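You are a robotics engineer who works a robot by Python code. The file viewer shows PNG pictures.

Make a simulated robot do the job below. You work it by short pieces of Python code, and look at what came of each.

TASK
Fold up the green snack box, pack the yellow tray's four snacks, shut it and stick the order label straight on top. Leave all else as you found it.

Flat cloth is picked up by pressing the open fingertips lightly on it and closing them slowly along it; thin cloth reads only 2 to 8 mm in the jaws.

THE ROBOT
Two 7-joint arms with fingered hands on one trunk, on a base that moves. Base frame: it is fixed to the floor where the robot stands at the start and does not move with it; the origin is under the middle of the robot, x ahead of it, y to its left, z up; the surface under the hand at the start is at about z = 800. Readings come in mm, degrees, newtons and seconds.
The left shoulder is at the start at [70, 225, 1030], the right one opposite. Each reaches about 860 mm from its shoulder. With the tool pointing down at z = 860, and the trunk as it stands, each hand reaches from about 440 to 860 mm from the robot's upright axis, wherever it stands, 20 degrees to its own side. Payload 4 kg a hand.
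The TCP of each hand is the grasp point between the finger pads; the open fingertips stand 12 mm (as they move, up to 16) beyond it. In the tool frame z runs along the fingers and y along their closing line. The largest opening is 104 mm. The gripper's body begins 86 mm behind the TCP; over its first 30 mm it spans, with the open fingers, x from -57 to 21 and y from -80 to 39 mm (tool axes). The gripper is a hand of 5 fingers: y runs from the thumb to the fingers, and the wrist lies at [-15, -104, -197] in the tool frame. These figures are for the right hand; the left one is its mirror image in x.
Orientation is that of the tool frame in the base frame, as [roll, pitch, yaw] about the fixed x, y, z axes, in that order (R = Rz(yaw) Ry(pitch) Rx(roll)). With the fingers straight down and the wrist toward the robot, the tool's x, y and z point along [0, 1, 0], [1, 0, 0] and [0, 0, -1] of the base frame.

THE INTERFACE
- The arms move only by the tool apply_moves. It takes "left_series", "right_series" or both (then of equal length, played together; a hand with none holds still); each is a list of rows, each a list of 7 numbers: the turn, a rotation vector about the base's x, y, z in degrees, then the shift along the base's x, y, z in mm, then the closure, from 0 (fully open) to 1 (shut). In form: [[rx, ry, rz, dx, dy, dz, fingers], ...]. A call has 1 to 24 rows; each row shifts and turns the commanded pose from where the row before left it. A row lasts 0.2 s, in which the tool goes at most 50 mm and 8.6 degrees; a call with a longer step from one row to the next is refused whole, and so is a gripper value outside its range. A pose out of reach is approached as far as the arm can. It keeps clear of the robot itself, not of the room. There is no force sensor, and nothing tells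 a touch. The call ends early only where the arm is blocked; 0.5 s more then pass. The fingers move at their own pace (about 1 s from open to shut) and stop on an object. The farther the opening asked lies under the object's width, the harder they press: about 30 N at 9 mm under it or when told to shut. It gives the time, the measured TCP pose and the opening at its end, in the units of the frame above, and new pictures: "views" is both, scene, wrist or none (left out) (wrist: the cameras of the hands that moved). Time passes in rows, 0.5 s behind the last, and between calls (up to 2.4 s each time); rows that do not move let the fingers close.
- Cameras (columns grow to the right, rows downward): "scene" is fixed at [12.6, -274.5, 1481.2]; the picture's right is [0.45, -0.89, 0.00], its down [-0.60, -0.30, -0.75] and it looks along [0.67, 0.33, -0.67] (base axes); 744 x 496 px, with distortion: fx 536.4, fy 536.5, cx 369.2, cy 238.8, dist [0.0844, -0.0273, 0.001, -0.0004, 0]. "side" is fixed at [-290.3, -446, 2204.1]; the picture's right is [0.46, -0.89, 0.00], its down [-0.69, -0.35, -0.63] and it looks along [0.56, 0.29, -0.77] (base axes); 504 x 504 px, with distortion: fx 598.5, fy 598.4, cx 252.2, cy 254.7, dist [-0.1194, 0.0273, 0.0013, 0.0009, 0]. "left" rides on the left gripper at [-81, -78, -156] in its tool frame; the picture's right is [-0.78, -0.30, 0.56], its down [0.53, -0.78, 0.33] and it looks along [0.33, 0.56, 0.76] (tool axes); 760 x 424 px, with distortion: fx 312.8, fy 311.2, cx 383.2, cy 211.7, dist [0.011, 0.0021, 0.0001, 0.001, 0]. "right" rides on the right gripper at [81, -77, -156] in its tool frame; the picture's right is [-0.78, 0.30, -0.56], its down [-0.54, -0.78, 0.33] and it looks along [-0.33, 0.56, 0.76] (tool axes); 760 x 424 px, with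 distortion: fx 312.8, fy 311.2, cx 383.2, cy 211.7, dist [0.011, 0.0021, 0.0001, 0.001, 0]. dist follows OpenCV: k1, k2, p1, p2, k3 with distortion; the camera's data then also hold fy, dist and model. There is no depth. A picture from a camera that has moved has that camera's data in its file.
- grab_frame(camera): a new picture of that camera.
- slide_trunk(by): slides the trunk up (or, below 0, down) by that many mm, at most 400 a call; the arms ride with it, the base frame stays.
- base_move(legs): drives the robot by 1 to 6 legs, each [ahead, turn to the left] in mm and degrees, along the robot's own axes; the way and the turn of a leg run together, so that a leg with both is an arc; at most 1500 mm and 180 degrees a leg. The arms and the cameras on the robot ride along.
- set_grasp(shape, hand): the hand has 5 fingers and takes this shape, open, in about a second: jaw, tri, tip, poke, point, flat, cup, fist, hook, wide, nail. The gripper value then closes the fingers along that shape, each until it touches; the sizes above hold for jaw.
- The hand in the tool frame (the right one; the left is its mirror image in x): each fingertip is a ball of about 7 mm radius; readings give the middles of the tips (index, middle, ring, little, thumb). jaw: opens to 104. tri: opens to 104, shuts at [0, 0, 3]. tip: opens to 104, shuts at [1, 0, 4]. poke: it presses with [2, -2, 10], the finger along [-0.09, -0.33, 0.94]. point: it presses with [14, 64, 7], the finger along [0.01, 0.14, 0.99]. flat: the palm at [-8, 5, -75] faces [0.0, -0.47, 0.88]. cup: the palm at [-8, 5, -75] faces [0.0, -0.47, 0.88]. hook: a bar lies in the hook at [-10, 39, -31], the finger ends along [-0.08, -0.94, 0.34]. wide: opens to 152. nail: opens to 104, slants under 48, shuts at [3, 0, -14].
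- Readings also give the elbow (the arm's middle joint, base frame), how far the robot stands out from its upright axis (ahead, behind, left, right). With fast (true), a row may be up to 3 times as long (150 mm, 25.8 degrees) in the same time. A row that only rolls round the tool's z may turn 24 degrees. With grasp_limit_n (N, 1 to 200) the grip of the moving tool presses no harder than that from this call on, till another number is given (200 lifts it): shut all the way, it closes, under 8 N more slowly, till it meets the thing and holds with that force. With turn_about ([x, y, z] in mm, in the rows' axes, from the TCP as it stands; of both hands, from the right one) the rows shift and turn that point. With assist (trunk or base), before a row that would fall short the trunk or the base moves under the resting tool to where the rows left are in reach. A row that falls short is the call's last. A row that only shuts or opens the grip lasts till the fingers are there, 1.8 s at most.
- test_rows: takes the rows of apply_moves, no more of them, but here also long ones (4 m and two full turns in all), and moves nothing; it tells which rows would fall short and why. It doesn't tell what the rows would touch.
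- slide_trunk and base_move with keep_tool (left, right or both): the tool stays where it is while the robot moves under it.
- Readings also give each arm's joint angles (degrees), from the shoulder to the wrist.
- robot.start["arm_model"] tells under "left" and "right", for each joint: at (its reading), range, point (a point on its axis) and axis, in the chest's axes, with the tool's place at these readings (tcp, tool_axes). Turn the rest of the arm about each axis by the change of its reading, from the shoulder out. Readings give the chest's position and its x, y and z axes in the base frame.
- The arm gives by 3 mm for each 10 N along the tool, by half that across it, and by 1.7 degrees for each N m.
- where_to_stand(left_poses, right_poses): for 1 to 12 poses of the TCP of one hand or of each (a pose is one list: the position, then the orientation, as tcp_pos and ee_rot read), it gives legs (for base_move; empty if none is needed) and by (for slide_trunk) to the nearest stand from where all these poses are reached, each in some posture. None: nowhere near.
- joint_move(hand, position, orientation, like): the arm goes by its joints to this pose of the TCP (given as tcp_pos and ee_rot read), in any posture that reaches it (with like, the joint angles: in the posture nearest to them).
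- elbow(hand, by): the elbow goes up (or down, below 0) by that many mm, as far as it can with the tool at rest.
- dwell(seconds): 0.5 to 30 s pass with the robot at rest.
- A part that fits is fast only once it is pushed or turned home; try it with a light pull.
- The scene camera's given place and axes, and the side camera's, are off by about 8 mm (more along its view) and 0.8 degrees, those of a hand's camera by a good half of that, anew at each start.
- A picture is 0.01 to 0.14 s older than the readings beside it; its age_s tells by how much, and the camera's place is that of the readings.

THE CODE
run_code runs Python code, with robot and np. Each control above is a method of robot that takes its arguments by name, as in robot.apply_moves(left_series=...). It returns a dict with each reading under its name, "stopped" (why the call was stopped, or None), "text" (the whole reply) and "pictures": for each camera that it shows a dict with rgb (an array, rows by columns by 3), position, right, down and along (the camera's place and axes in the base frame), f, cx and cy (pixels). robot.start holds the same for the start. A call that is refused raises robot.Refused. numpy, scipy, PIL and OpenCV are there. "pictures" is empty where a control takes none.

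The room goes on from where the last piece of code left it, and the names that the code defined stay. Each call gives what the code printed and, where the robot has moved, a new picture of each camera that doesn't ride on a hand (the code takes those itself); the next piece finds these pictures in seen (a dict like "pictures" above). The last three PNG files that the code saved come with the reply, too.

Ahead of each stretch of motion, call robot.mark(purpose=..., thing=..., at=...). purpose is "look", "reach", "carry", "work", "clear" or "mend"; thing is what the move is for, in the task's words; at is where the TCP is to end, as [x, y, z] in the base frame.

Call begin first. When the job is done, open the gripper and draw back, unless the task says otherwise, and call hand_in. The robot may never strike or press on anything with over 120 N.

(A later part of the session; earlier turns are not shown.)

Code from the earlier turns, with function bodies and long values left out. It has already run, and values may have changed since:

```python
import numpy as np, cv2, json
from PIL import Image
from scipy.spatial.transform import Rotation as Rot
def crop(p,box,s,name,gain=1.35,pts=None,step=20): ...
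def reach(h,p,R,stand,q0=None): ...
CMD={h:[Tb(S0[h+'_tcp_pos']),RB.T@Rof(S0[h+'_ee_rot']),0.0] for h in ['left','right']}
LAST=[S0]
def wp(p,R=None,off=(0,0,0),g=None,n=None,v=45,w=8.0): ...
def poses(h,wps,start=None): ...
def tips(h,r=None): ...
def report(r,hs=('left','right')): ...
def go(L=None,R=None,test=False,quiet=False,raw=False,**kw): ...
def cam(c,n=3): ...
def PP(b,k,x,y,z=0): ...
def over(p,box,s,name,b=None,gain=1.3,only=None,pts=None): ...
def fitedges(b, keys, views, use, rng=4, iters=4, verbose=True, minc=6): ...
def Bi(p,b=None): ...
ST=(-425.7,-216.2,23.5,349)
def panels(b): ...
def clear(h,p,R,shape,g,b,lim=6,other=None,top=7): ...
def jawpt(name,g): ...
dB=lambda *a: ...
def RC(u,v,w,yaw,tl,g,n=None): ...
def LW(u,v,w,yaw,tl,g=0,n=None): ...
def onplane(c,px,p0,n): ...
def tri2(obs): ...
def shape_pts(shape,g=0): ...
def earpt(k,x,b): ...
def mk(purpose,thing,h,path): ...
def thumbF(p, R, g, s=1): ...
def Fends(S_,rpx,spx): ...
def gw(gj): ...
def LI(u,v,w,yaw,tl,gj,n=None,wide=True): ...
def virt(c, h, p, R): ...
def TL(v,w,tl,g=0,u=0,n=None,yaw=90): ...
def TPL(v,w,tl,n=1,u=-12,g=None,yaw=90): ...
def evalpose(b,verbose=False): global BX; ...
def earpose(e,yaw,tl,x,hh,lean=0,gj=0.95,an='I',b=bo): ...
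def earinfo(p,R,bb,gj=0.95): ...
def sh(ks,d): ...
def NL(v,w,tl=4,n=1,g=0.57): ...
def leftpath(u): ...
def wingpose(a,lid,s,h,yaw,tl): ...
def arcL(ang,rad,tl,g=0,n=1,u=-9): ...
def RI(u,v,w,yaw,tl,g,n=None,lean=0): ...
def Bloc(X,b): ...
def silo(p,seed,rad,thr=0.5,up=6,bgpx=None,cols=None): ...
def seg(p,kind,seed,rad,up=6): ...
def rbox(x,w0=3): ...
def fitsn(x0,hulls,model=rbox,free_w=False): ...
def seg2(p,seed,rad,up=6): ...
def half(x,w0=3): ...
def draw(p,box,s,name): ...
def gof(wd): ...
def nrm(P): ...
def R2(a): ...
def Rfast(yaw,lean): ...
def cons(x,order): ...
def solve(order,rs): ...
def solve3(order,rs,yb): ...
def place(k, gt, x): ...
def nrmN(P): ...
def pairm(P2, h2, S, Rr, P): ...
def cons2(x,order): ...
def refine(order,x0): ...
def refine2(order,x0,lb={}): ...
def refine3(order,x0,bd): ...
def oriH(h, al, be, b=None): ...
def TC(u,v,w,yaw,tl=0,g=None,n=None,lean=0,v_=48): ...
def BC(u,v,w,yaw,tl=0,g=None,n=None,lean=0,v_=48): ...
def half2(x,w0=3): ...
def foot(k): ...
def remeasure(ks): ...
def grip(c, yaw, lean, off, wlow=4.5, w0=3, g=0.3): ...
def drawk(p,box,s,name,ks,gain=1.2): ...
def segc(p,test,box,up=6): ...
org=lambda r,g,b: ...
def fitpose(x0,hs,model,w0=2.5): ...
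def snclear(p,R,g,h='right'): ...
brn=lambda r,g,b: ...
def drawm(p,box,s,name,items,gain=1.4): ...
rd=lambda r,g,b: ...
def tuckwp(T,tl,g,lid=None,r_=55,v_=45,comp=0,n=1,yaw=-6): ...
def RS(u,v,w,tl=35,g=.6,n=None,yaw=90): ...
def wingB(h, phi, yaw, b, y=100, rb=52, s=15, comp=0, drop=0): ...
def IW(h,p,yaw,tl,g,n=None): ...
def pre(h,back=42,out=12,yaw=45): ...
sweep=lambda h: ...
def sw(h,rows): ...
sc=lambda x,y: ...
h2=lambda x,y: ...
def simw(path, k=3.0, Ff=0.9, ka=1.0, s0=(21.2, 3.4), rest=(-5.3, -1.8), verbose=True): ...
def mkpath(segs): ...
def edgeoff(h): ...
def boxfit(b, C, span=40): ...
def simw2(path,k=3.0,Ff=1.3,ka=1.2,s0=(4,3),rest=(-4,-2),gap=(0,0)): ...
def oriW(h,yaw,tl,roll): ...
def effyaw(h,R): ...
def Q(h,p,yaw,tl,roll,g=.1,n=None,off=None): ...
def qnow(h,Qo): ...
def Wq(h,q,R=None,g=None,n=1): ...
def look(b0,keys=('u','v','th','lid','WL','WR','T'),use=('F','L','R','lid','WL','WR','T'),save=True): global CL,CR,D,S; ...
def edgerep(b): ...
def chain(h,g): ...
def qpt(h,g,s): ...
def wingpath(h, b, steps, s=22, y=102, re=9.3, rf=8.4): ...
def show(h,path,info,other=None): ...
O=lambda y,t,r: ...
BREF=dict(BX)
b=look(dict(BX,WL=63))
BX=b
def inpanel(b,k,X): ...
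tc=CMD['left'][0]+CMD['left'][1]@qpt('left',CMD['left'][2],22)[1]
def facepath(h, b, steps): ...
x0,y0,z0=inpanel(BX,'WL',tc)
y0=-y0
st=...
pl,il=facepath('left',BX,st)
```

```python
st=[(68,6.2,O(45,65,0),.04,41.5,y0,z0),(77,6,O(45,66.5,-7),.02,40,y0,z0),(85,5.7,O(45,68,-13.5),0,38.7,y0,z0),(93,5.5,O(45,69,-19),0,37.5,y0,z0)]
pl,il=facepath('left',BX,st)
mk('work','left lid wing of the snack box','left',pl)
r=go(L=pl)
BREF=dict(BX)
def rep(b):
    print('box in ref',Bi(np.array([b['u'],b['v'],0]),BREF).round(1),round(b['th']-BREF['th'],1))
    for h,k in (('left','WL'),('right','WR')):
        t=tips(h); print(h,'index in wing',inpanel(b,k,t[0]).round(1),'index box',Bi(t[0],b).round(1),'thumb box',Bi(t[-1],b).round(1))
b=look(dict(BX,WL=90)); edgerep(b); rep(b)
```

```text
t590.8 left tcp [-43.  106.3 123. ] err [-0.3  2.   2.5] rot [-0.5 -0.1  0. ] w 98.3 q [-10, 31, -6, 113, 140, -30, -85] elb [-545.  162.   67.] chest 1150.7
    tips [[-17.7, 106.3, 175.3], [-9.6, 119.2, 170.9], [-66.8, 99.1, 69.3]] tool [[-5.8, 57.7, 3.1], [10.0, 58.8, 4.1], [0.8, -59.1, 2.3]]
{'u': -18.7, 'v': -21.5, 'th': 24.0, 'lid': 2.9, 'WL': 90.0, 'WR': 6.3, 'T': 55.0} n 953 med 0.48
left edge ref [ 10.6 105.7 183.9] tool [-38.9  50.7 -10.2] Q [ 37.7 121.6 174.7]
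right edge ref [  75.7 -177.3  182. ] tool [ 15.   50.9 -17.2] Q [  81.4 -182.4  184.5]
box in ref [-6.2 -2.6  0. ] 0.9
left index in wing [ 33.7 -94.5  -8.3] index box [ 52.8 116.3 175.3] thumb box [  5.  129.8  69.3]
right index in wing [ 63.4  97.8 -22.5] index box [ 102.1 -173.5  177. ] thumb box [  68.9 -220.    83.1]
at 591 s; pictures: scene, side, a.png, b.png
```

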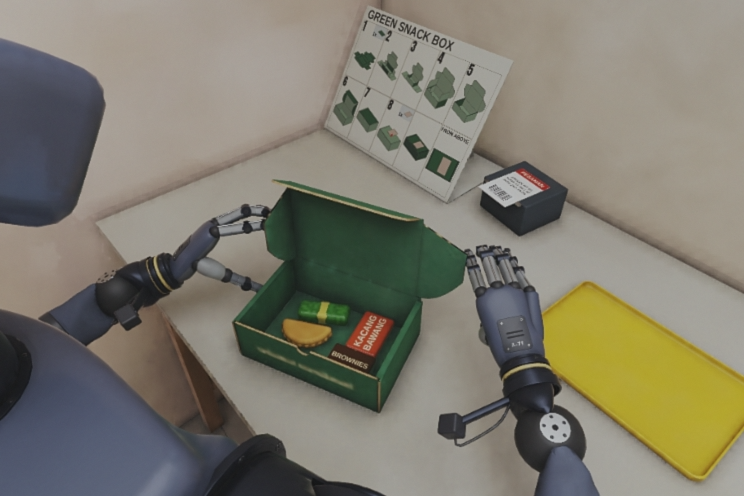

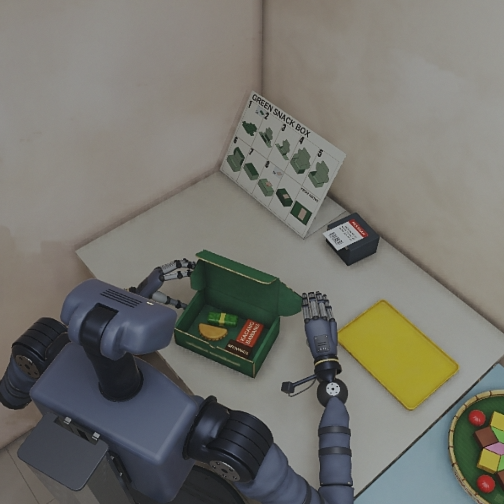

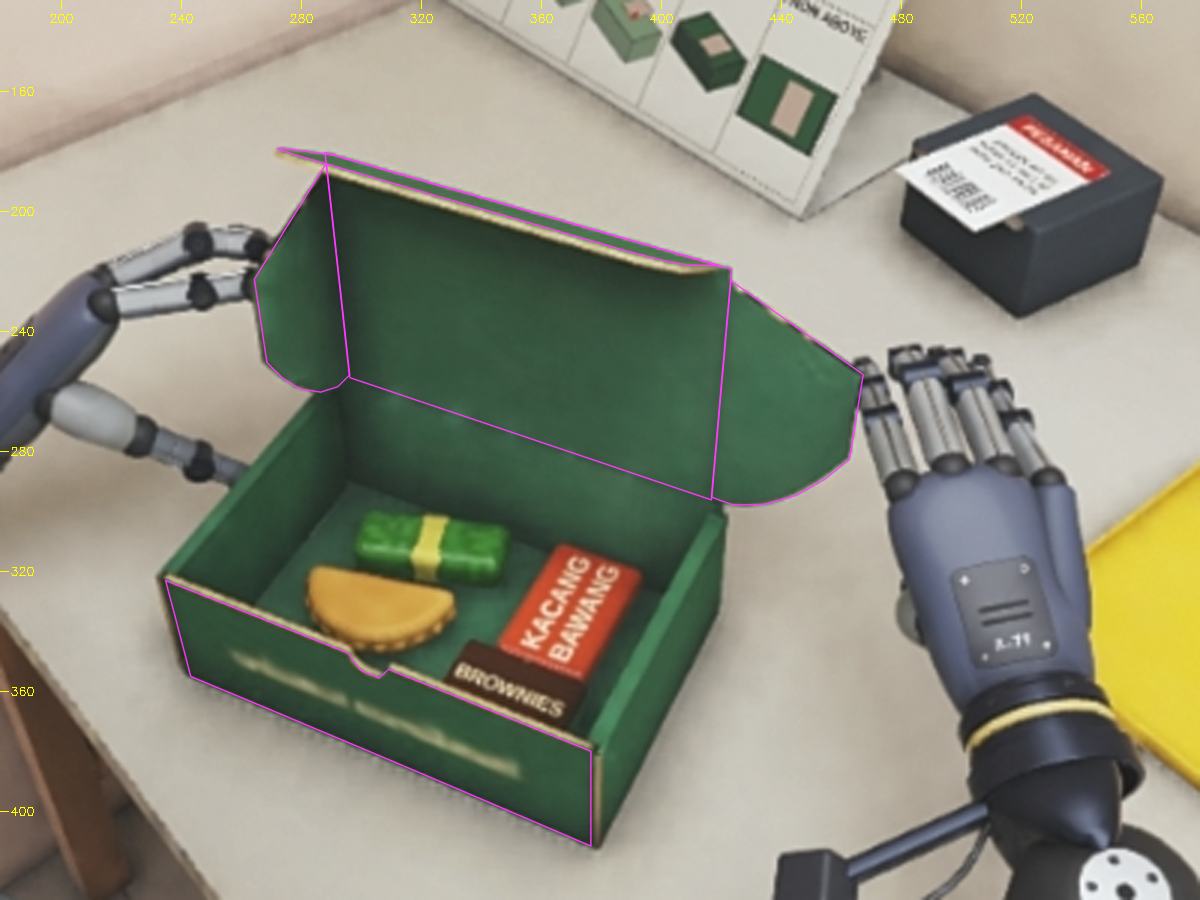

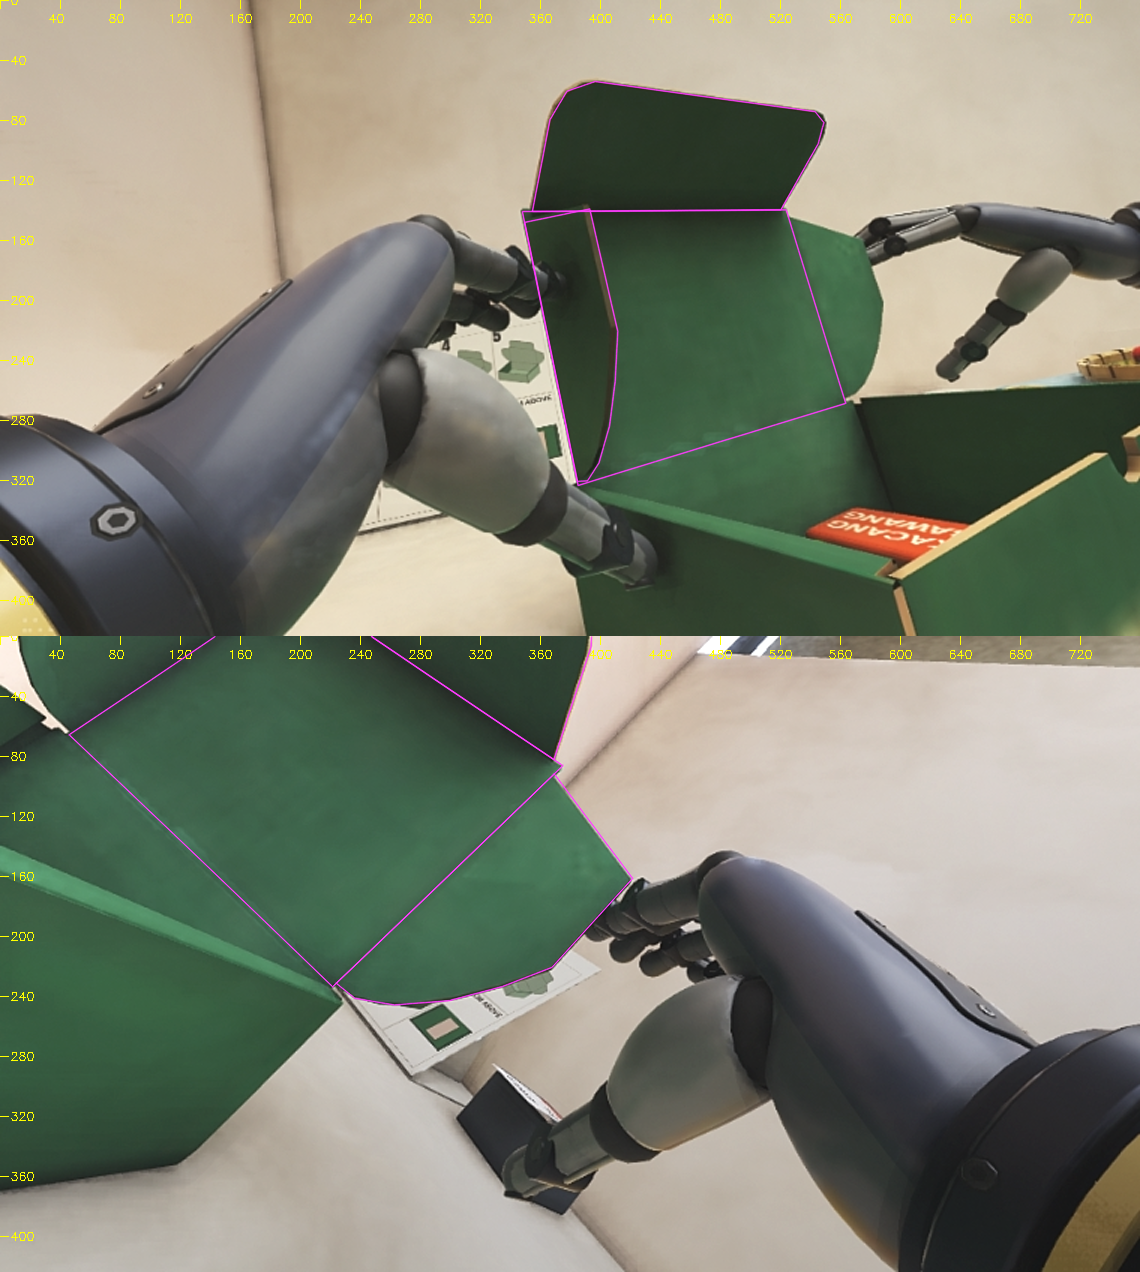

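```python
BX=b
R0=CMD['right'][1]
OR=lambda y,t,r: oriW('right',y,t,r)
best=min(((np.degrees(np.linalg.norm(Rot.from_matrix(OR(y,t,r_)@R0.T).as_rotvec())),y,t,r_) for y in np.arange(28,40,1.) for t in (60,61,62,63,64) for r_ in range(6,15))); print(best)
p0,i0=wingpath('right',BX,[(BX['WR'],R0,.1,0,0)]); tc=CMD['right'][0]+R0@p0[0]['off']
print('model',Bi(p0[0]['p']).round(1),'cmd',Bi(tc).round(1),'meas',Bi(tips('right')[0]).round(1),i0[0][1])
st=[(10,R0,.1,2,4),(18,R0,.1,2,6),(28,R0,.1,2,6),(38,R0,.1,1,6),(48,OR(36,62,10),.1,1,6),(58,OR(39,62,8),.1,1,6)]
pr,ir=wingpath('right',BX,st); show('right',pr,ir)
go(R=pr,test=True);
```

```text
(np.float64(0.3878293055668028), np.float64(34.0), 62, 10)
model [ 101.5 -176.4  173.3] cmd [  99.7 -172.   176.7] meas [ 102.1 -173.5  177. ] 60.67110210720477
10 beta 57 tip [  97. -172.  175.] thumb [  65. -218.   83.] index/WR:-4 indextip/WR:-1
18 beta 49 tip [  88. -168.  176.] thumb [  56. -214.   83.] index/WR:-6 indextip/WR:-2
28 beta 39 tip [  77. -163.  176.] thumb [  45. -209.   83.] index/WR:-6 indextip/WR:-2
38 beta 29 tip [  67. -156.  175.] thumb [  35. -203.   83.] index/WR:-6 indextip/WR:-3
48 beta 17 tip [  58. -147.  176.] thumb [  28. -195.   83.] index/WR:-5 indextip/WR:-4
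58 beta 2 tip [  51. -136.  176.] thumb [  22. -183.   82.] index/WR:-5 indextip/WR:-5
6 rows; every row is in reach
right fingertips at the last pose, as now bent (base frame): [[503.0, -120.0, 978.0], [513.0, -134.0, 979.0], [522.0, -148.0, 983.0], [516.0, -169.0, 991.0], [474.0, -168.0, 883.0]]
at 591 s; pictures: scene, side
```

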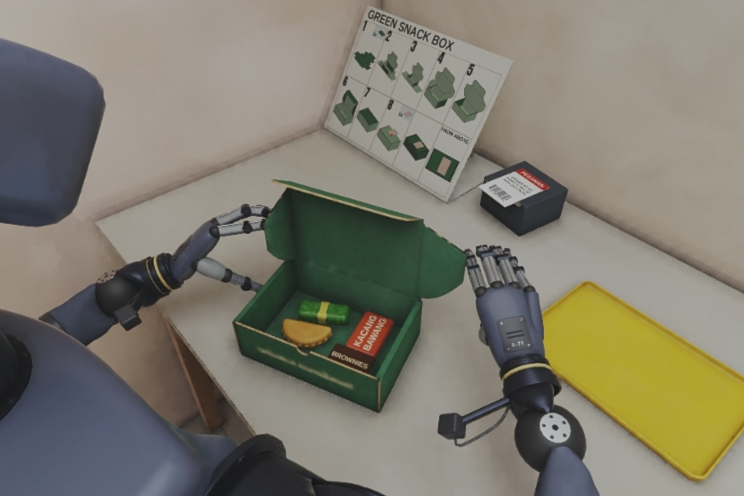

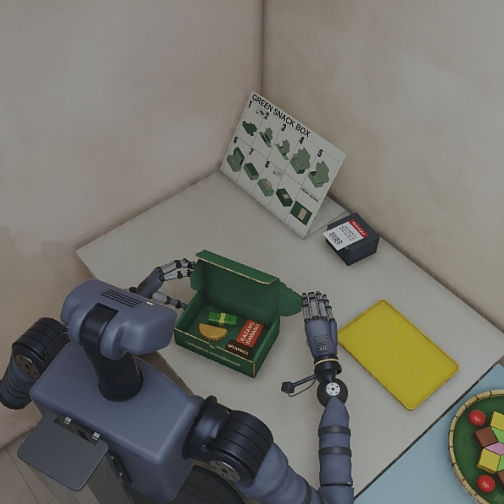

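```python
st=[(9,R0,.1,3,9),(17,R0,.1,3,10.5),(27,R0,.1,3,10.5),(38,R0,.1,3,10)]
pr,ir=wingpath('right',BX,st)
mk('work','right lid wing of the snack box','right',pr)
r=go(R=pr)
BREF=dict(BX)
b=look(dict(BX,WR=30)); edgerep(b); rep(b); report(r,['left'])
```

```text
t592.2 right tcp [ 101.7 -164.5  133.6] err [ 1.3 -0.2  0.6] rot [0.2 0.1 0.1] w 93.6 q [-9, 41, -12, 124, 123, -4, -94] elb [-207. -599.   98.] chest 1150.7
    tips [[105.5, -133.2, 177.3], [119.8, -143.3, 180.7], [95.1, -188.7, 84.5]] tool [[6.8, 53.3, 3.7], [-11.1, 53.5, 3.2], [0.4, -55.1, 2.1]]
{'u': -20.1, 'v': -19.5, 'th': 23.9, 'lid': 2.0, 'WL': 97.5, 'WR': 43.1, 'T': 55.0} n 871 med 0.47
left edge ref [ 20.6 101.4 185. ] tool [-40.9  55.   -3.8] Q [ 44.3 123.7 173.4]
right edge ref [  41.  -155.6  183.9] tool [ 17.3  49.5 -21.9] Q [  52.  -160.2  186. ]
box in ref [-0.5  2.4  0. ] -0.1
left index in wing [ 35.  -95.3 -11.6] index box [ 52.  115.  176.8] thumb box [  2.2 128.7  67.9]
right index in wing [ 47.5  96.7 -17.8] index box [  68.8 -154.8  177.3] thumb box [  36.9 -201.3   84.5]
t592.2 left tcp [-44.4 106.  121.7] err [-1.7  1.7  1.2] rot [-0.3 -0.1 -0. ] w 95.3 q [-10, 31, -6, 113, 140, -29, -85] elb [-546.  165.   68.] chest 1150.7
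    tips [[-19.1, 106.7, 176.8], [-11.0, 118.7, 169.6], [-70.2, 99.1, 67.9]] tool [[-5.9, 60.3, 1.8], [10.0, 58.8, 4.1], [0.0, -60.1, 0.8]]
at 598 s; pictures: scene, side, a.png, b.png
```

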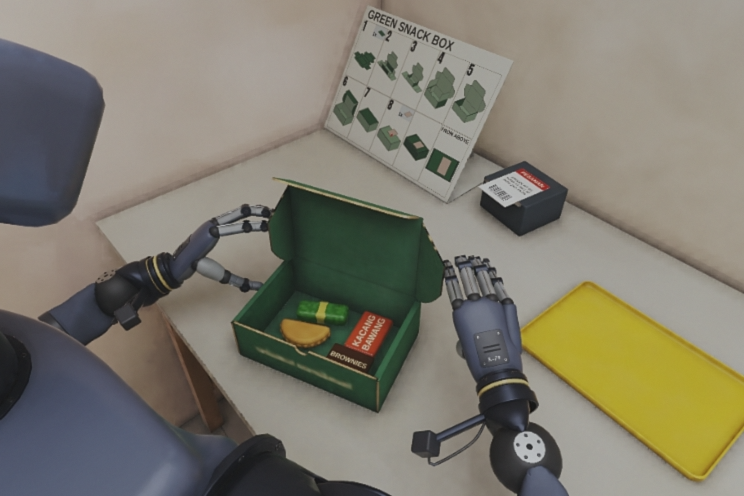

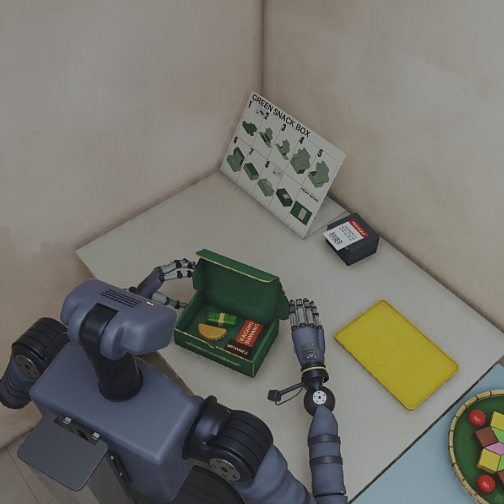

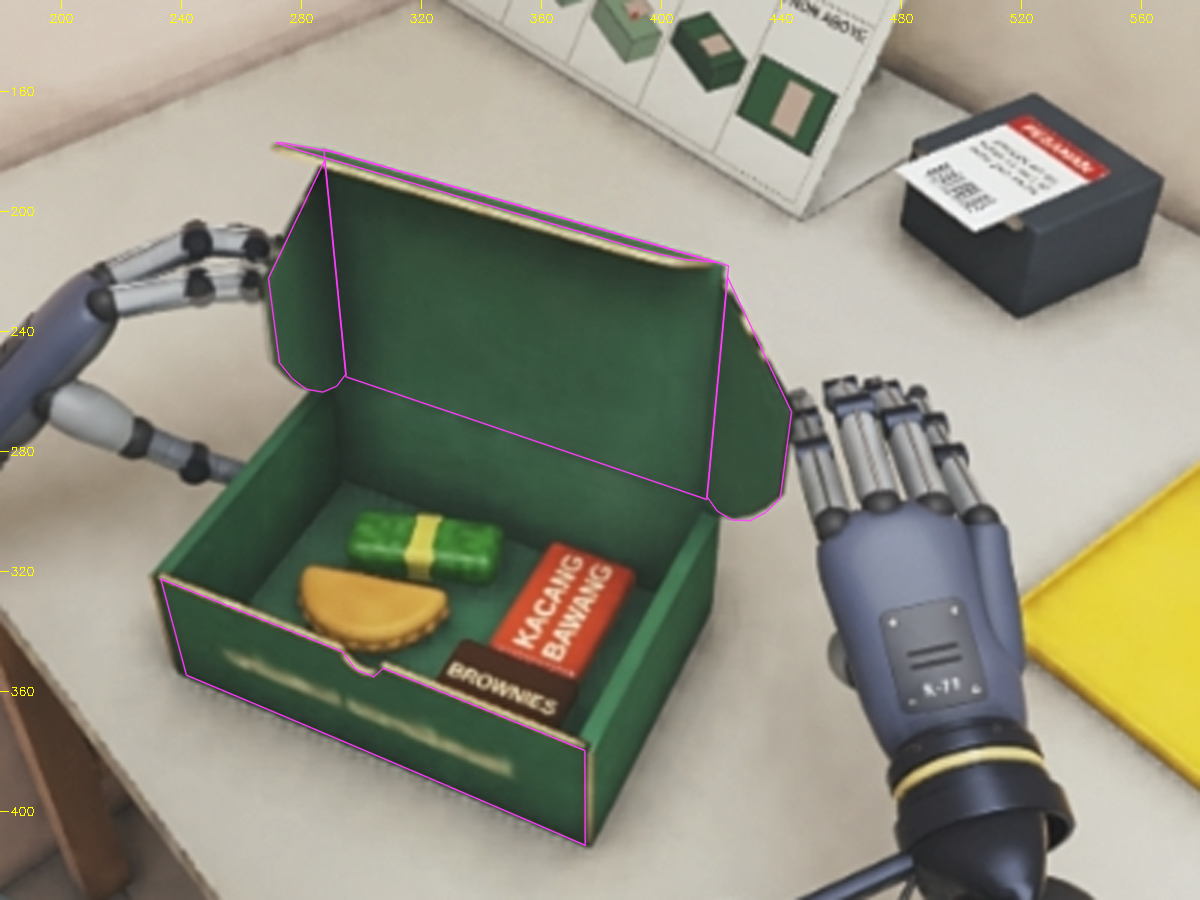

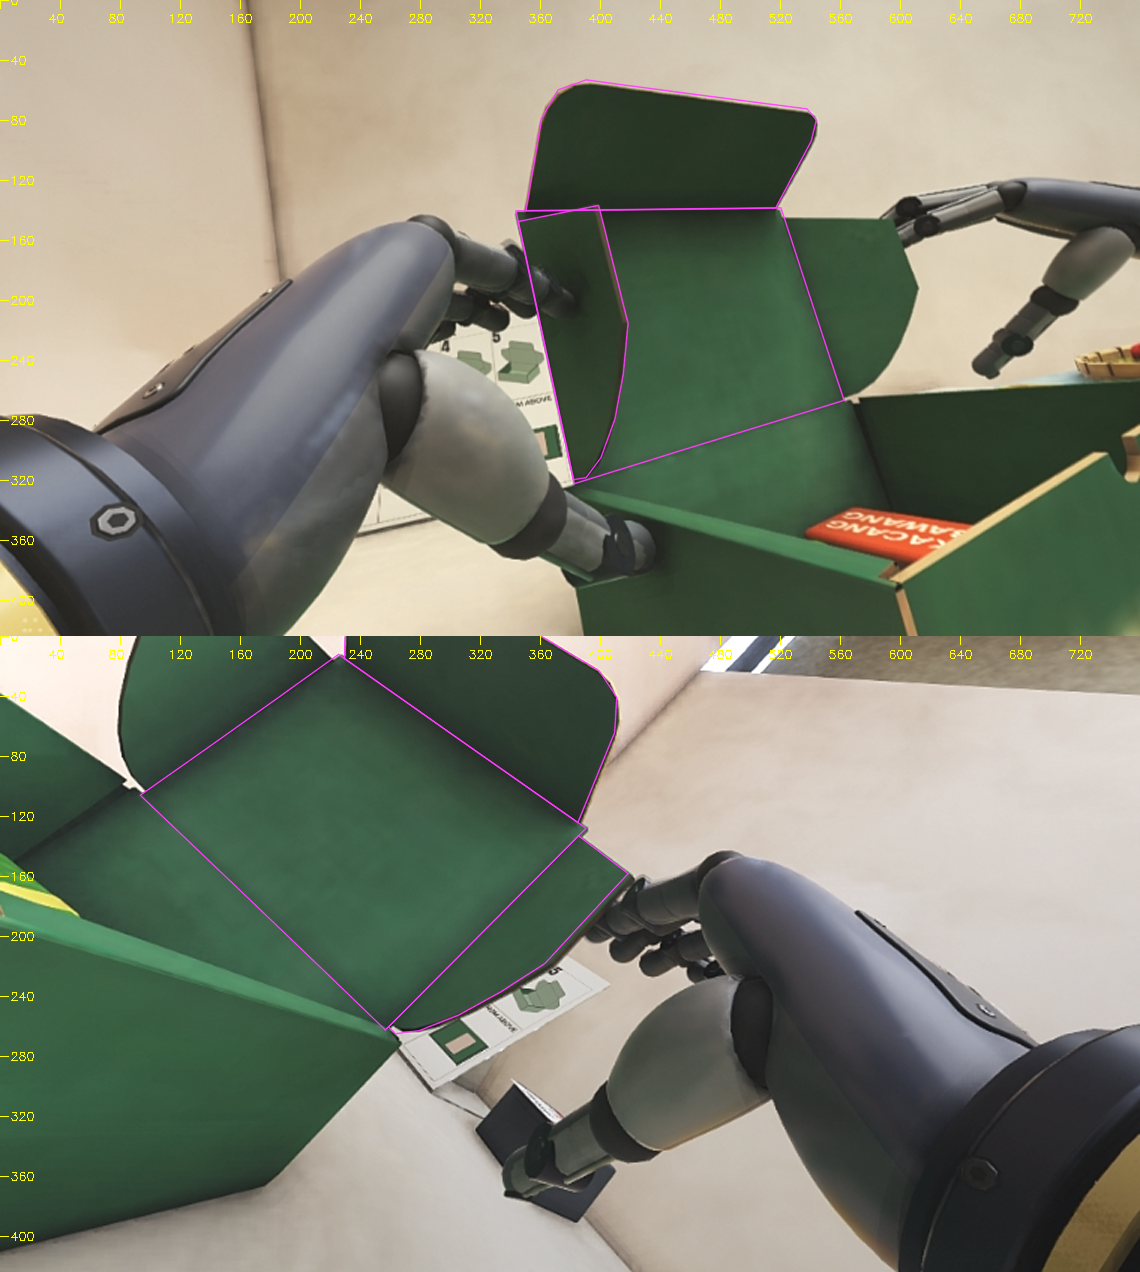

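```python
BX=b
p0,i0=wingpath('right',BX,[(BX['WR'],R0,.1,0,0)],s=25); tc=CMD['right'][0]+R0@p0[0]['off']
print('model',Bi(p0[0]['p']).round(1),'cmd',Bi(tc).round(1),'meas',Bi(tips('right')[0]).round(1),i0[0][1],i0[0][2], inpanel(BX,'WR',tc).round(1))
st=[(52,OR(37,61,8),.1,3,3),(61,OR(41,60,5),.1,3,3)]
pr,ir=wingpath('right',BX,st,s=25); print([inpanel(i[0],'WR',k['p']).round(1) for k,i in zip(pr,ir)])
st=[(70,2,OR(44,58,2),.1,43,96,-6),(79,2,OR(47,56,0),.1,41.5,96,-6),(88,2,OR(50,54,0),.1,40,96,-6),(96,2,OR(52,52,0),.1,38.5,96,-6)]
p2,i2=facepath('right',BX,st); pr+=p2; ir+=i2
show('right',pr,ir)
go(R=pr,test=True);
def jl(h,path):
    q=np.array(LAST[0][h+'_joint angles'],float)
    for p,R,g in poses(h,path):
        q,ep,er,pts=reach(h,p,R,ST,q); print(h,np.round(q).astype(int),round(float(ep),1),round(float(er),1))
jl('right',pr)
```

```text
model [  66.7 -157.1  174.7] cmd [  67.9 -154.6  177.4] meas [  68.8 -154.8  177.3] 23.5861700594294 [ 50.49608349 -17.92097239] [ 48.   96.7 -17. ]
[array([ 45.3,  97. , -11. ]), array([43.8, 97. , -5.8])]
52 beta 10 tip [  59. -145.  178.] thumb [  27. -191.   86.] index/WR:-3 indextip/WR:-1
61 beta -4 tip [  53. -134.  178.] thumb [  20. -181.   86.] index/WR:-2 indextip/WR:-2
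70 beta 0 tip [  50. -128.  178.] thumb [  14. -175.   87.] indextip/WR:-2 index/WR:2
79 beta 0 tip [  49. -122.  178.] thumb [  11. -171.   88.] indextip/WR:-2 index/WR:5
88 beta 0 tip [  48. -115.  178.] thumb [  12. -169.   91.] indextip/WR:-2
96 beta 0 tip [  49. -110.  178.] thumb [  13. -167.   93.] indextip/WR:-2
6 rows; every row is in reach
right fingertips at the last pose, as now bent (base frame): [[500.0, -92.0, 983.0], [513.0, -102.0, 978.0], [525.0, -115.0, 980.0], [527.0, -135.0, 990.0], [463.0, -150.0, 893.0]]
right [ -8  44 -14 124 124  -5 -92] 0.0 0.0
right [ -6  46 -15 124 127  -7 -89] 0.0 0.0
right [ -3  50 -18 123 129  -8 -85] 0.0 0.0
right [  1  54 -22 123 131  -9 -81] 0.0 0.0
right [  6  57 -27 122 131 -10 -79] 0.0 0.0
right [ 12  59 -32 121 131 -10 -76] 0.0 0.0
at 600 s; pictures: scene, side
```

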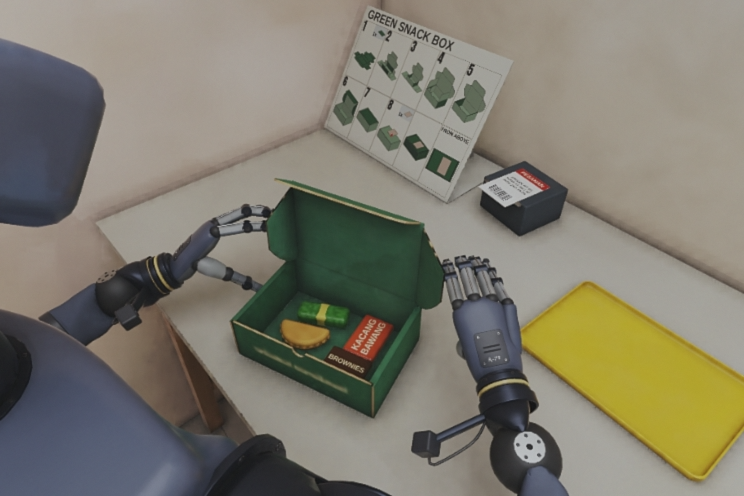

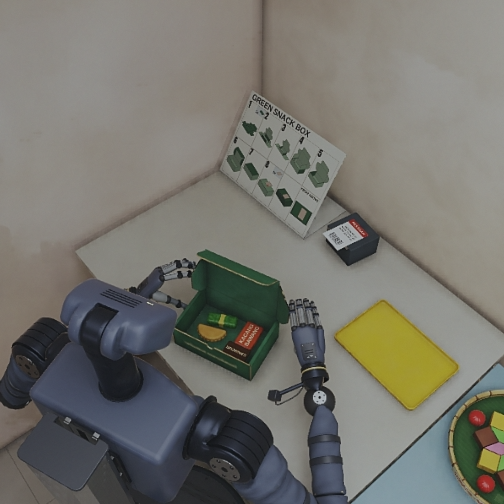

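```python
S=cam('scene',1); D=cam('side',1); CL=cam('left',1); CR=cam('right',1)
BREF=dict(BX)
b=dict(BX,th=BX['th']-4,u=BX['u']-8,WR=35)
for rg in (9,6,3): b=fitedges(b,['u','v','th','lid','WL','WR','T'],[S,D,CL,CR],['F','L','R','lid','WL','WR','T'],rng=rg)
over(S,(180,130,580,430),3,'a.png',b=b,only=['F','lid','WL','WR','T'])
a=over(CL,(0,0,760,424),1.5,None,b=b,only=['WL','lid','T']); b_=over(CR,(0,0,760,424),1.5,None,b=b,only=['WR','lid','T'])
Image.fromarray(np.vstack([a,b_])).save('b.png')
edgerep(b); rep(b)
g=robot.grab_frame(camera='left'); print([k for k in g]); print(g['text'][:600])
ims=[crop(robot.grab_frame(camera='left')['pictures']['left'],(280,130,460,400),2,None,gain=1.8,step=40) for i in range(4)]
Image.fromarray(np.hstack(ims)).save('c.png')
```

```text
{'u': -23.3, 'v': -23.5, 'th': 21.1, 'lid': 1.8, 'WL': 91.3, 'WR': 42.6, 'T': 55.1} n 1152 med 0.77
{'u': -23.3, 'v': -23.5, 'th': 21.1, 'lid': 1.8, 'WL': 91.3, 'WR': 42.6, 'T': 55.0} n 1079 med 0.72
{'u': -23.4, 'v': -23.4, 'th': 21.1, 'lid': 1.9, 'WL': 91.5, 'WR': 42.1, 'T': 54.5} n 949 med 0.47
left edge ref [ 20.8 102.9 185. ] tool [-38.7  54.7  -6.9] Q [ 44.6 121.4 173.4]
right edge ref [  30.5 -162.9  183.9] tool [ 19.1  44.1 -32.9] Q [  52.9 -162.5  186. ]
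box in ref [-4.6 -2.3  0. ] -2.8
left index in wing [ 37.1 -95.3 -12.8] index box [ 50.9 119.8 176.8] thumb box [  0.4 131.1  67.9]
right index in wing [ 35.4  97.2 -21.7] index box [  80.7 -148.8  177.3] thumb box [  51.  -196.8   84.5]
['stopped', 'text', 'taken', 'pictures']
taken
at 600 s; pictures: a.png, b.png, c.png
```

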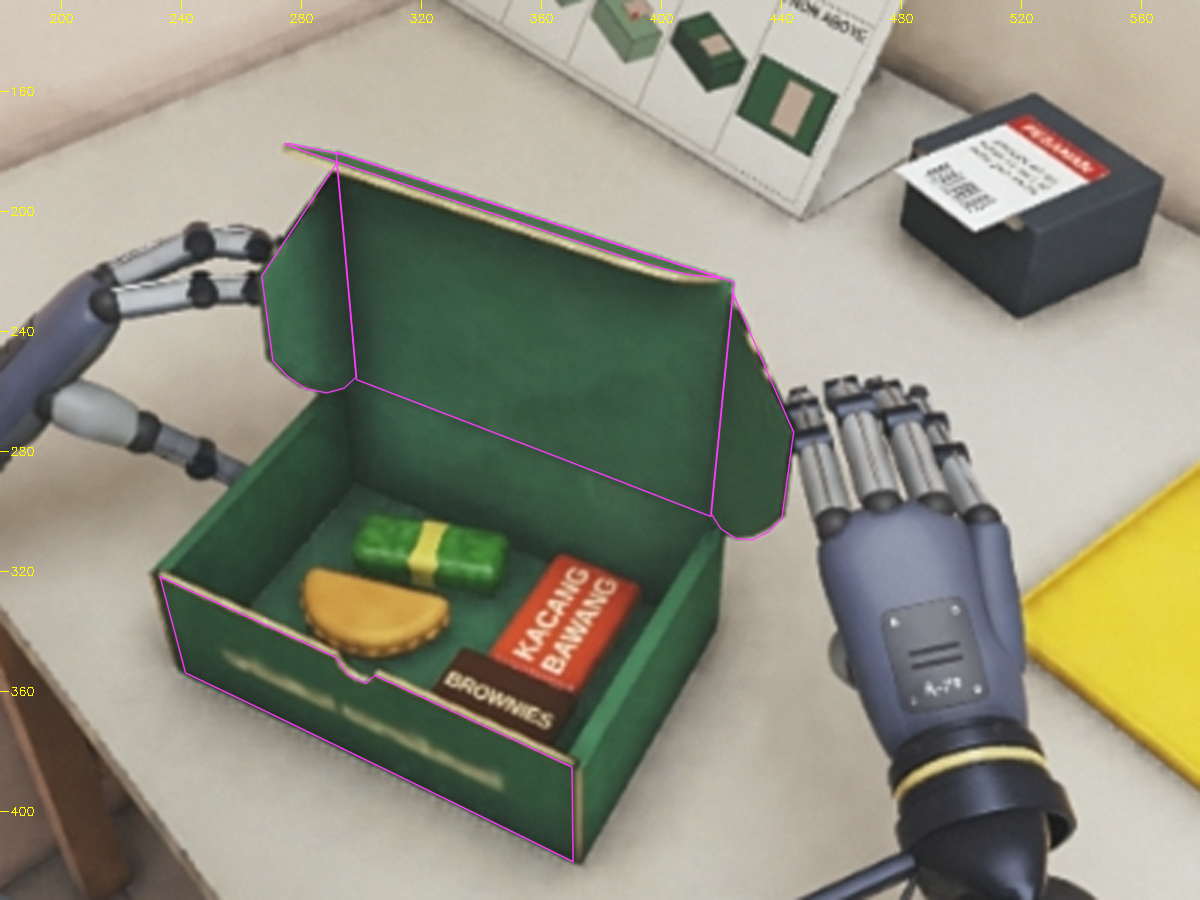

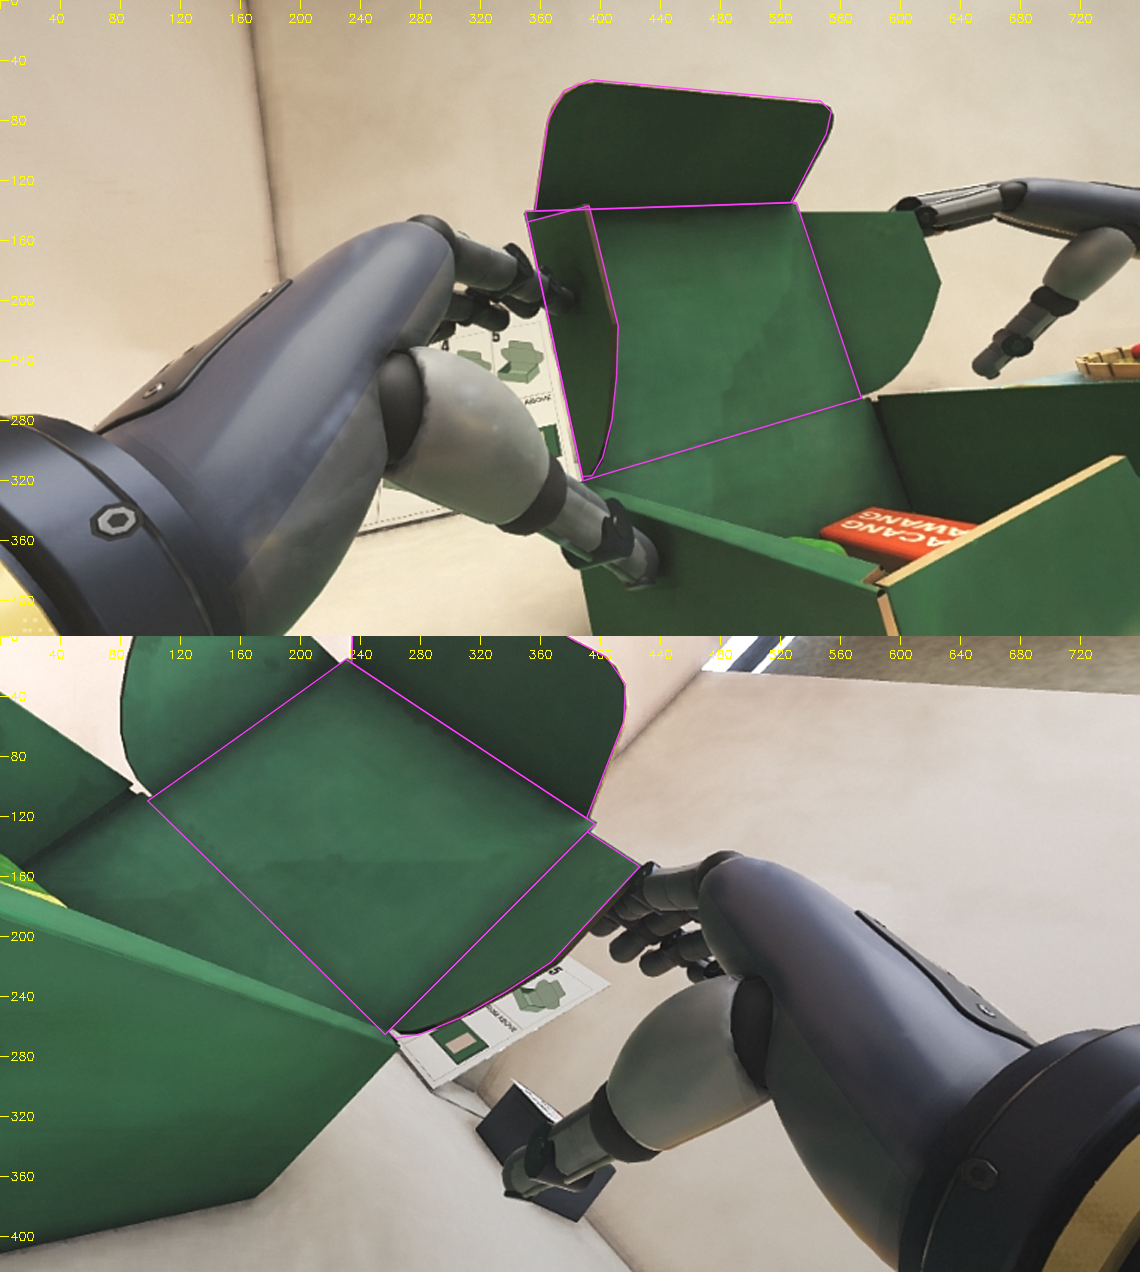

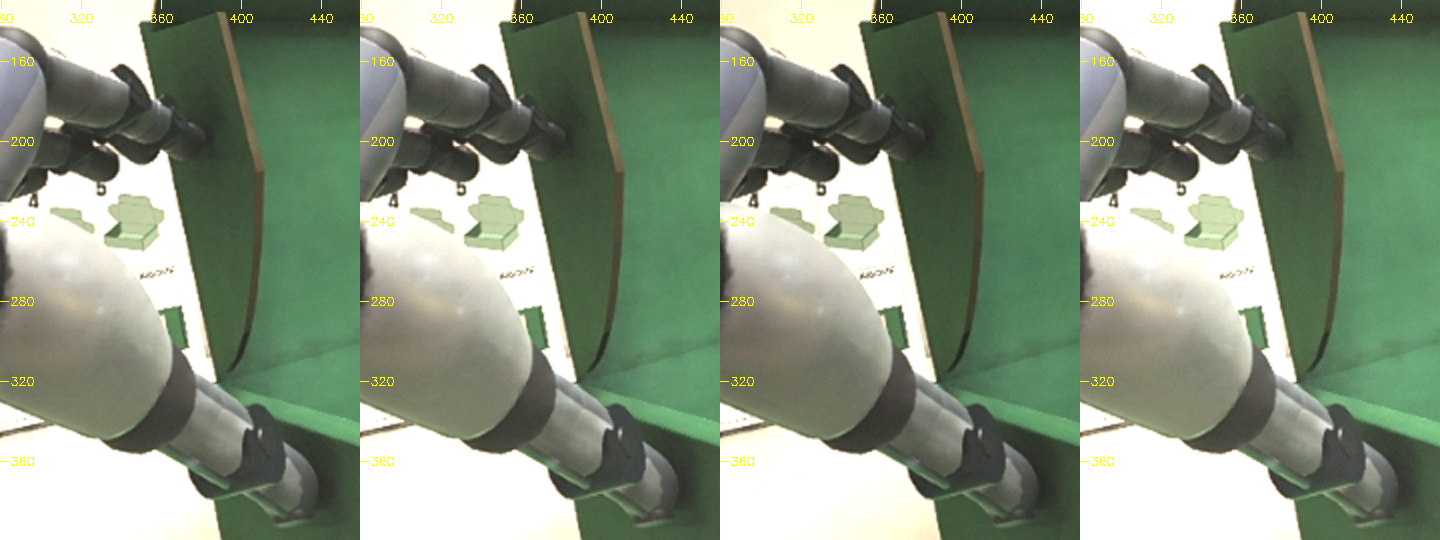

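```python
BX=b
tl_=CMD['left'][0]+CMD['left'][1]@qpt('left',0,22)[1]; tr_=CMD['right'][0]+R0@qpt('right',.1,22)[1]
xl=inpanel(BX,'WL',tl_); xr=inpanel(BX,'WR',tr_); print('cmd tips in wings',xl.round(1),xr.round(1))
for s in (34,37,40):
    p0,i0=wingpath('right',BX,[(BX['WR'],R0,.1,3,0)],s=s,re=9.8); print(s,inpanel(BX,'WR',p0[0]['p']).round(1),round(i0[0][1],1))
def nearest(h,R):
    from scipy.optimize import least_squares
    s=least_squares(lambda x:Rot.from_matrix(oriW(h,*x)@R.T).as_rotvec(),[40,60,0]); return s.x.round(1)
print(nearest('left',CMD['left'][1]),nearest('right',R0))
st=[(49,OR(37,55,10),.1,-1,3),(56,OR(38,48,9),.1,-5,3)]
pr,ir=wingpath('right',BX,st,s=37,re=9.8); print([inpanel(i[0],'WR',k['p']).round(1) for k,i in zip(pr,ir)])
st=[(66,2,OR(42,46,5),.1,37.5,89,-6),(77,2,OR(46,44,2),.1,36,89,-6),(87,2,OR(49,42,0),.1,34.5,89,-6),(97,2,OR(52,40,0),.1,33.5,89,-6)]
p2,i2=facepath('right',BX,st); pr+=p2; ir+=i2
show('right',pr,ir); jl('right',pr)
```

```text
cmd tips in wings [ 36.1 -92.5  -9.3] [ 35.9  97.3 -20.9]
34 [ 41.8  97.  -20.9] 21.4
37 [ 39.1  97.  -21.9] 21.3
40 [ 36.3  97.  -22.9] 21.2
[ 43.  69. -19.] [36.5 62.  10. ]
[array([ 36.2,  93. , -15.7]), array([ 36.5,  89. , -11.1])]
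49 beta 15 tip [  71. -144.  174.] thumb [  33. -198.   88.] index/WR:-3 indextip/WR:2
56 beta 7 tip [  64. -138.  170.] thumb [  18. -198.   92.] index/WR:-3 indextip/WR:0
66 beta 0 tip [  56. -129.  170.] thumb [   9. -189.   94.] indextip/WR:-2 index/WR:-1
77 beta 0 tip [  54. -122.  170.] thumb [   6. -185.   96.] indextip/WR:-2 index/WR:3
87 beta 0 tip [  54. -116.  170.] thumb [   5. -181.   99.] indextip/WR:-2 index/WR:5
97 beta 0 tip [  54. -110.  170.] thumb [   7. -179.  102.] indextip/WR:-2
right [  0  60 -28 129 129  12 -89] 0.0 0.0
right [ 16  70 -45 132 145  19 -95] 0.0 0.0
right [ 20  72 -48 132 152  15 -96] 0.0 0.0
right [ 28  73 -54 131 160  11 -98] 0.0 0.0
right [ 42  74 -67 130 164   8 -97] 0.0 0.0
right [ 59  74 -83 128 164   6 -93] 0.2 0.0
at 600 s; pictures: none, as the robot has not moved
```

```python
st=[(49,OR(39,58,10),.1,1,2),(56,OR(42,54,9),.1,-2,2)]
pr,ir=wingpath('right',BX,st,s=39,re=9.8); print([inpanel(i[0],'WR',k['p']).round(1) for k,i in zip(pr,ir)])
st=[(66,2,OR(46,53,5),.1,33.5,92,-6.5),(77,2,OR(50,52,2),.1,32,92,-6.5),(87,2,OR(54,51,0),.1,30.5,92,-6.5),(97,2,OR(57,50,0),.1,29.5,92,-6.5)]
p2,i2=facepath('right',BX,st); pr+=p2; ir+=i2
show('right',pr,ir); jl('right',pr)
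stl=[(91.5,2,O(45,66,-16),.1,36,92.5,-9.3),(92,2,O(47,63,-13),.1,35.7,93,-9),(93,2,O(50,60,-10),.1,35.4,93.3,-9),(94,2,O(53,57,-7),.1,35,93.7,-9),(95,2,O(56,54,-4),.1,34.5,94,-9),(96,2,O(59,51,-1),.1,34,94.3,-9)]
pl,il=facepath('left',BX,stl); show('left',pl,il); jl('left',pl)
def drawp(h,b,phi,x,y,z,lids,o0,o1,g=.1):
    st=[]
    for i,l in enumerate(lids):
        s=(i+1)/len(lids); st.append((phi,l,oriW(h,*(np.array(o0)*(1-s)+s*np.array(o1))),g,x,y,z))
    return facepath(h,b,st)
lids=np.linspace(2,60,8)[1:]
dl,idl=drawp('left',BX,96,34,94.3,-9,lids,(59,51,-1),(78,35,0)); dr,idr=drawp('right',BX,97,29.5,92,-6.5,lids,(57,50,0),(66,40,0))
show('left',dl,idl); show('right',dr,idr); jl('left',pl+dl); jl('right',pr+dr)
go(L=pl+dl,R=pr+dr,test=True);
```

```text
[array([ 33.6,  95. , -15.7]), array([32.4, 92. , -9.5])]
49 beta 12 tip [  73. -142.  175.] thumb [  41. -195.   87.] index/WR:-2 indextip/WR:3
56 beta 2 tip [  67. -134.  173.] thumb [  32. -191.   88.] index/WR:-2 indextip/WR:-1
66 beta 0 tip [  60. -128.  173.] thumb [  24. -184.   88.] indextip/WR:-2 index/WR:1
77 beta 0 tip [  58. -122.  173.] thumb [  22. -179.   89.] indextip/WR:-2 index/WR:5
87 beta 0 tip [  58. -116.  173.] thumb [  22. -175.   90.] indextip/WR:-2
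97 beta 0 tip [  58. -111.  173.] thumb [  25. -173.   91.] indextip/WR:-2 middletip/WR:5
right [ -5  52 -20 126 125   2 -89] 0.1 0.0
right [  2  60 -28 127 129   5 -87] 0.1 0.0
right [  3  61 -27 126 132   0 -84] 0.0 0.0
right [  6  61 -29 124 134  -5 -81] 0.0 0.0
right [ 10  62 -31 122 136 -10 -79] 0.0 0.0
right [ 14  62 -33 120 136 -13 -78] 0.0 0.0
92 beta 0 tip [ 52. 116. 174.] thumb [  7. 136.  77.] indextip/WL:1
92 beta 0 tip [ 52. 116. 174.] thumb [  8. 143.  79.] indextip/WL:1
93 beta 0 tip [ 52. 115. 175.] thumb [ 10. 151.  82.] indextip/WL:1
94 beta 0 tip [ 53. 115. 175.] thumb [ 13. 160.  85.] indextip/WL:1
95 beta 0 tip [ 53. 114. 175.] thumb [ 17. 167.  88.] indextip/WL:1
96 beta 0 tip [ 53. 113. 176.] thumb [ 22. 175.  92.] indextip/WL:1
left [ -8  36  -8 114 138 -28 -83] 0.0 0.0
left [ -6  41  -9 114 137 -27 -81] 0.0 0.0
left [ -3  45 -11 114 136 -28 -79] 0.0 0.0
left [  0  49 -13 113 134 -30 -77] 0.0 0.0
left [  4  52 -15 112 133 -32 -76] 0.0 0.0
left [  8  54 -17 111 131 -35 -75] 0.0 0.0
96 beta 0 tip [ 40. 113. 170.] thumb [ 10. 179.  90.] indextip/WL:1
96 beta 0 tip [ 27. 113. 163.] thumb [ -1. 183.  85.] indextip/WL:1 middletip/WL:6
96 beta 0 tip [ 16. 113. 154.] thumb [-10. 188.  79.] indextip/WL:1 middletip/WL:5
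96 beta 0 tip [  6. 113. 144.] thumb [-17. 192.  72.] indextip/WL:1 middletip/WL:5
96 beta 0 tip [ -3. 113. 132.] thumb [-22. 195.  64.] indextip/WL:1 middletip/WL:4 middle/WL:5
96 beta 0 tip [ -9. 113. 119.] thumb [-26. 199.  54.] indextip/WL:1 middle/WL:3 middletip/WL:3
96 beta 0 tip [-14. 113. 105.] thumb [-26. 202.  44.] indextip/WL:1 middle/WL:2 middletip/WL:2 middle/lid:5 middletip/lid:5
97 beta 0 tip [  45. -111.  168.] thumb [  12. -176.   88.] indextip/WR:-2 middletip/WR:5
97 beta 0 tip [  32. -111.  162.] thumb [  -0. -178.   83.] indextip/WR:-2 middletip/WR:5
97 beta 0 tip [  21. -111.  154.] thumb [ -11. -180.   77.] indextip/WR:-2 middletip/WR:4
97 beta 0 tip [  11. -111.  144.] thumb [ -20. -183.   69.] indextip/WR:-2 middletip/WR:4
97 beta 0 tip [   3. -111.  133.] thumb [ -28. -185.   60.] indextip/WR:-2 middletip/WR:4 middle/WR:5
97 beta 0 tip [  -4. -111.  121.] thumb [ -34. -187.   50.] indextip/WR:-2 middletip/WR:4 middle/WR:5 middle/lid:6 middletip/lid:6
97 beta 0 tip [  -9. -111.  108.] thumb [ -38. -190.   39.] indextip/WR:-2 middle/WR:4 middletip/WR:4 middle/lid:5 middletip/lid:5
left [ -8  36  -8 114 138 -28 -83] 0.0 0.0
left [ -6  41  -9 114 137 -27 -81] 0.0 0.0
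left [ -3  45 -11 114 136 -28 -79] 0.0 0.0
left [  0  49 -13 113 134 -30 -77] 0.0 0.0
left [  4  52 -15 112 133 -32 -76] 0.0 0.0
left [  8  54 -17 111 131 -35 -75] 0.0 0.0
left [  8  56 -18 111 132 -38 -74] 0.0 0.0
left [  8  58 -18 112 132 -40 -74] 0.0 0.0
left [  9  59 -19 111 131 -43 -74] 0.0 0.0
left [ 10  60 -20 111 131 -46 -75] 0.0 0.0
left [ 11  60 -22 110 130 -49 -75] 0.0 0.0
left [ 13  60 -24 108 128 -52 -75] 0.0 0.0
left [ 15  59 -26 107 126 -55 -76] 0.0 0.0
right [ -5  52 -20 126 125   2 -89] 0.1 0.0
right [  2  60 -28 127 129   5 -87] 0.1 0.0
right [  3  61 -27 126 132   0 -84] 0.0 0.0
right [  6  61 -29 124 134  -5 -81] 0.0 0.0
right [ 10  62 -31 122 136 -10 -79] 0.0 0.0
right [ 14  62 -33 120 136 -13 -78] 0.0 0.0
right [ 13  64 -33 122 136 -14 -78] 0.1 0.0
right [ 12  65 -33 123 136 -14 -78] 0.2 0.0
right [ 10  66 -33 123 136 -15 -78] 0.2 0.0
right [ 10  67 -34 124 136 -16 -79] 0.2 0.0
right [  9  68 -34 124 135 -17 -79] 0.0 0.0
right [  9  68 -35 123 134 -19 -80] 0.0 0.0
right [  9  68 -37 122 133 -20 -80] 0.0 0.0
13 rows; every row is in reach
left fingertips at the last pose, as now bent (base frame): [[433.0, 131.0, 903.0], [451.0, 127.0, 909.0], [467.0, 131.0, 912.0], [480.0, 147.0, 927.0], [423.0, 222.0, 843.0]]
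right fingertips at the last pose, as now bent (base frame): [[431.0, -95.0, 912.0], [447.0, -103.0, 908.0], [461.0, -112.0, 910.0], [468.0, -130.0, 923.0], [399.0, -173.0, 839.0]]
at 600 s; pictures: scene, side
```

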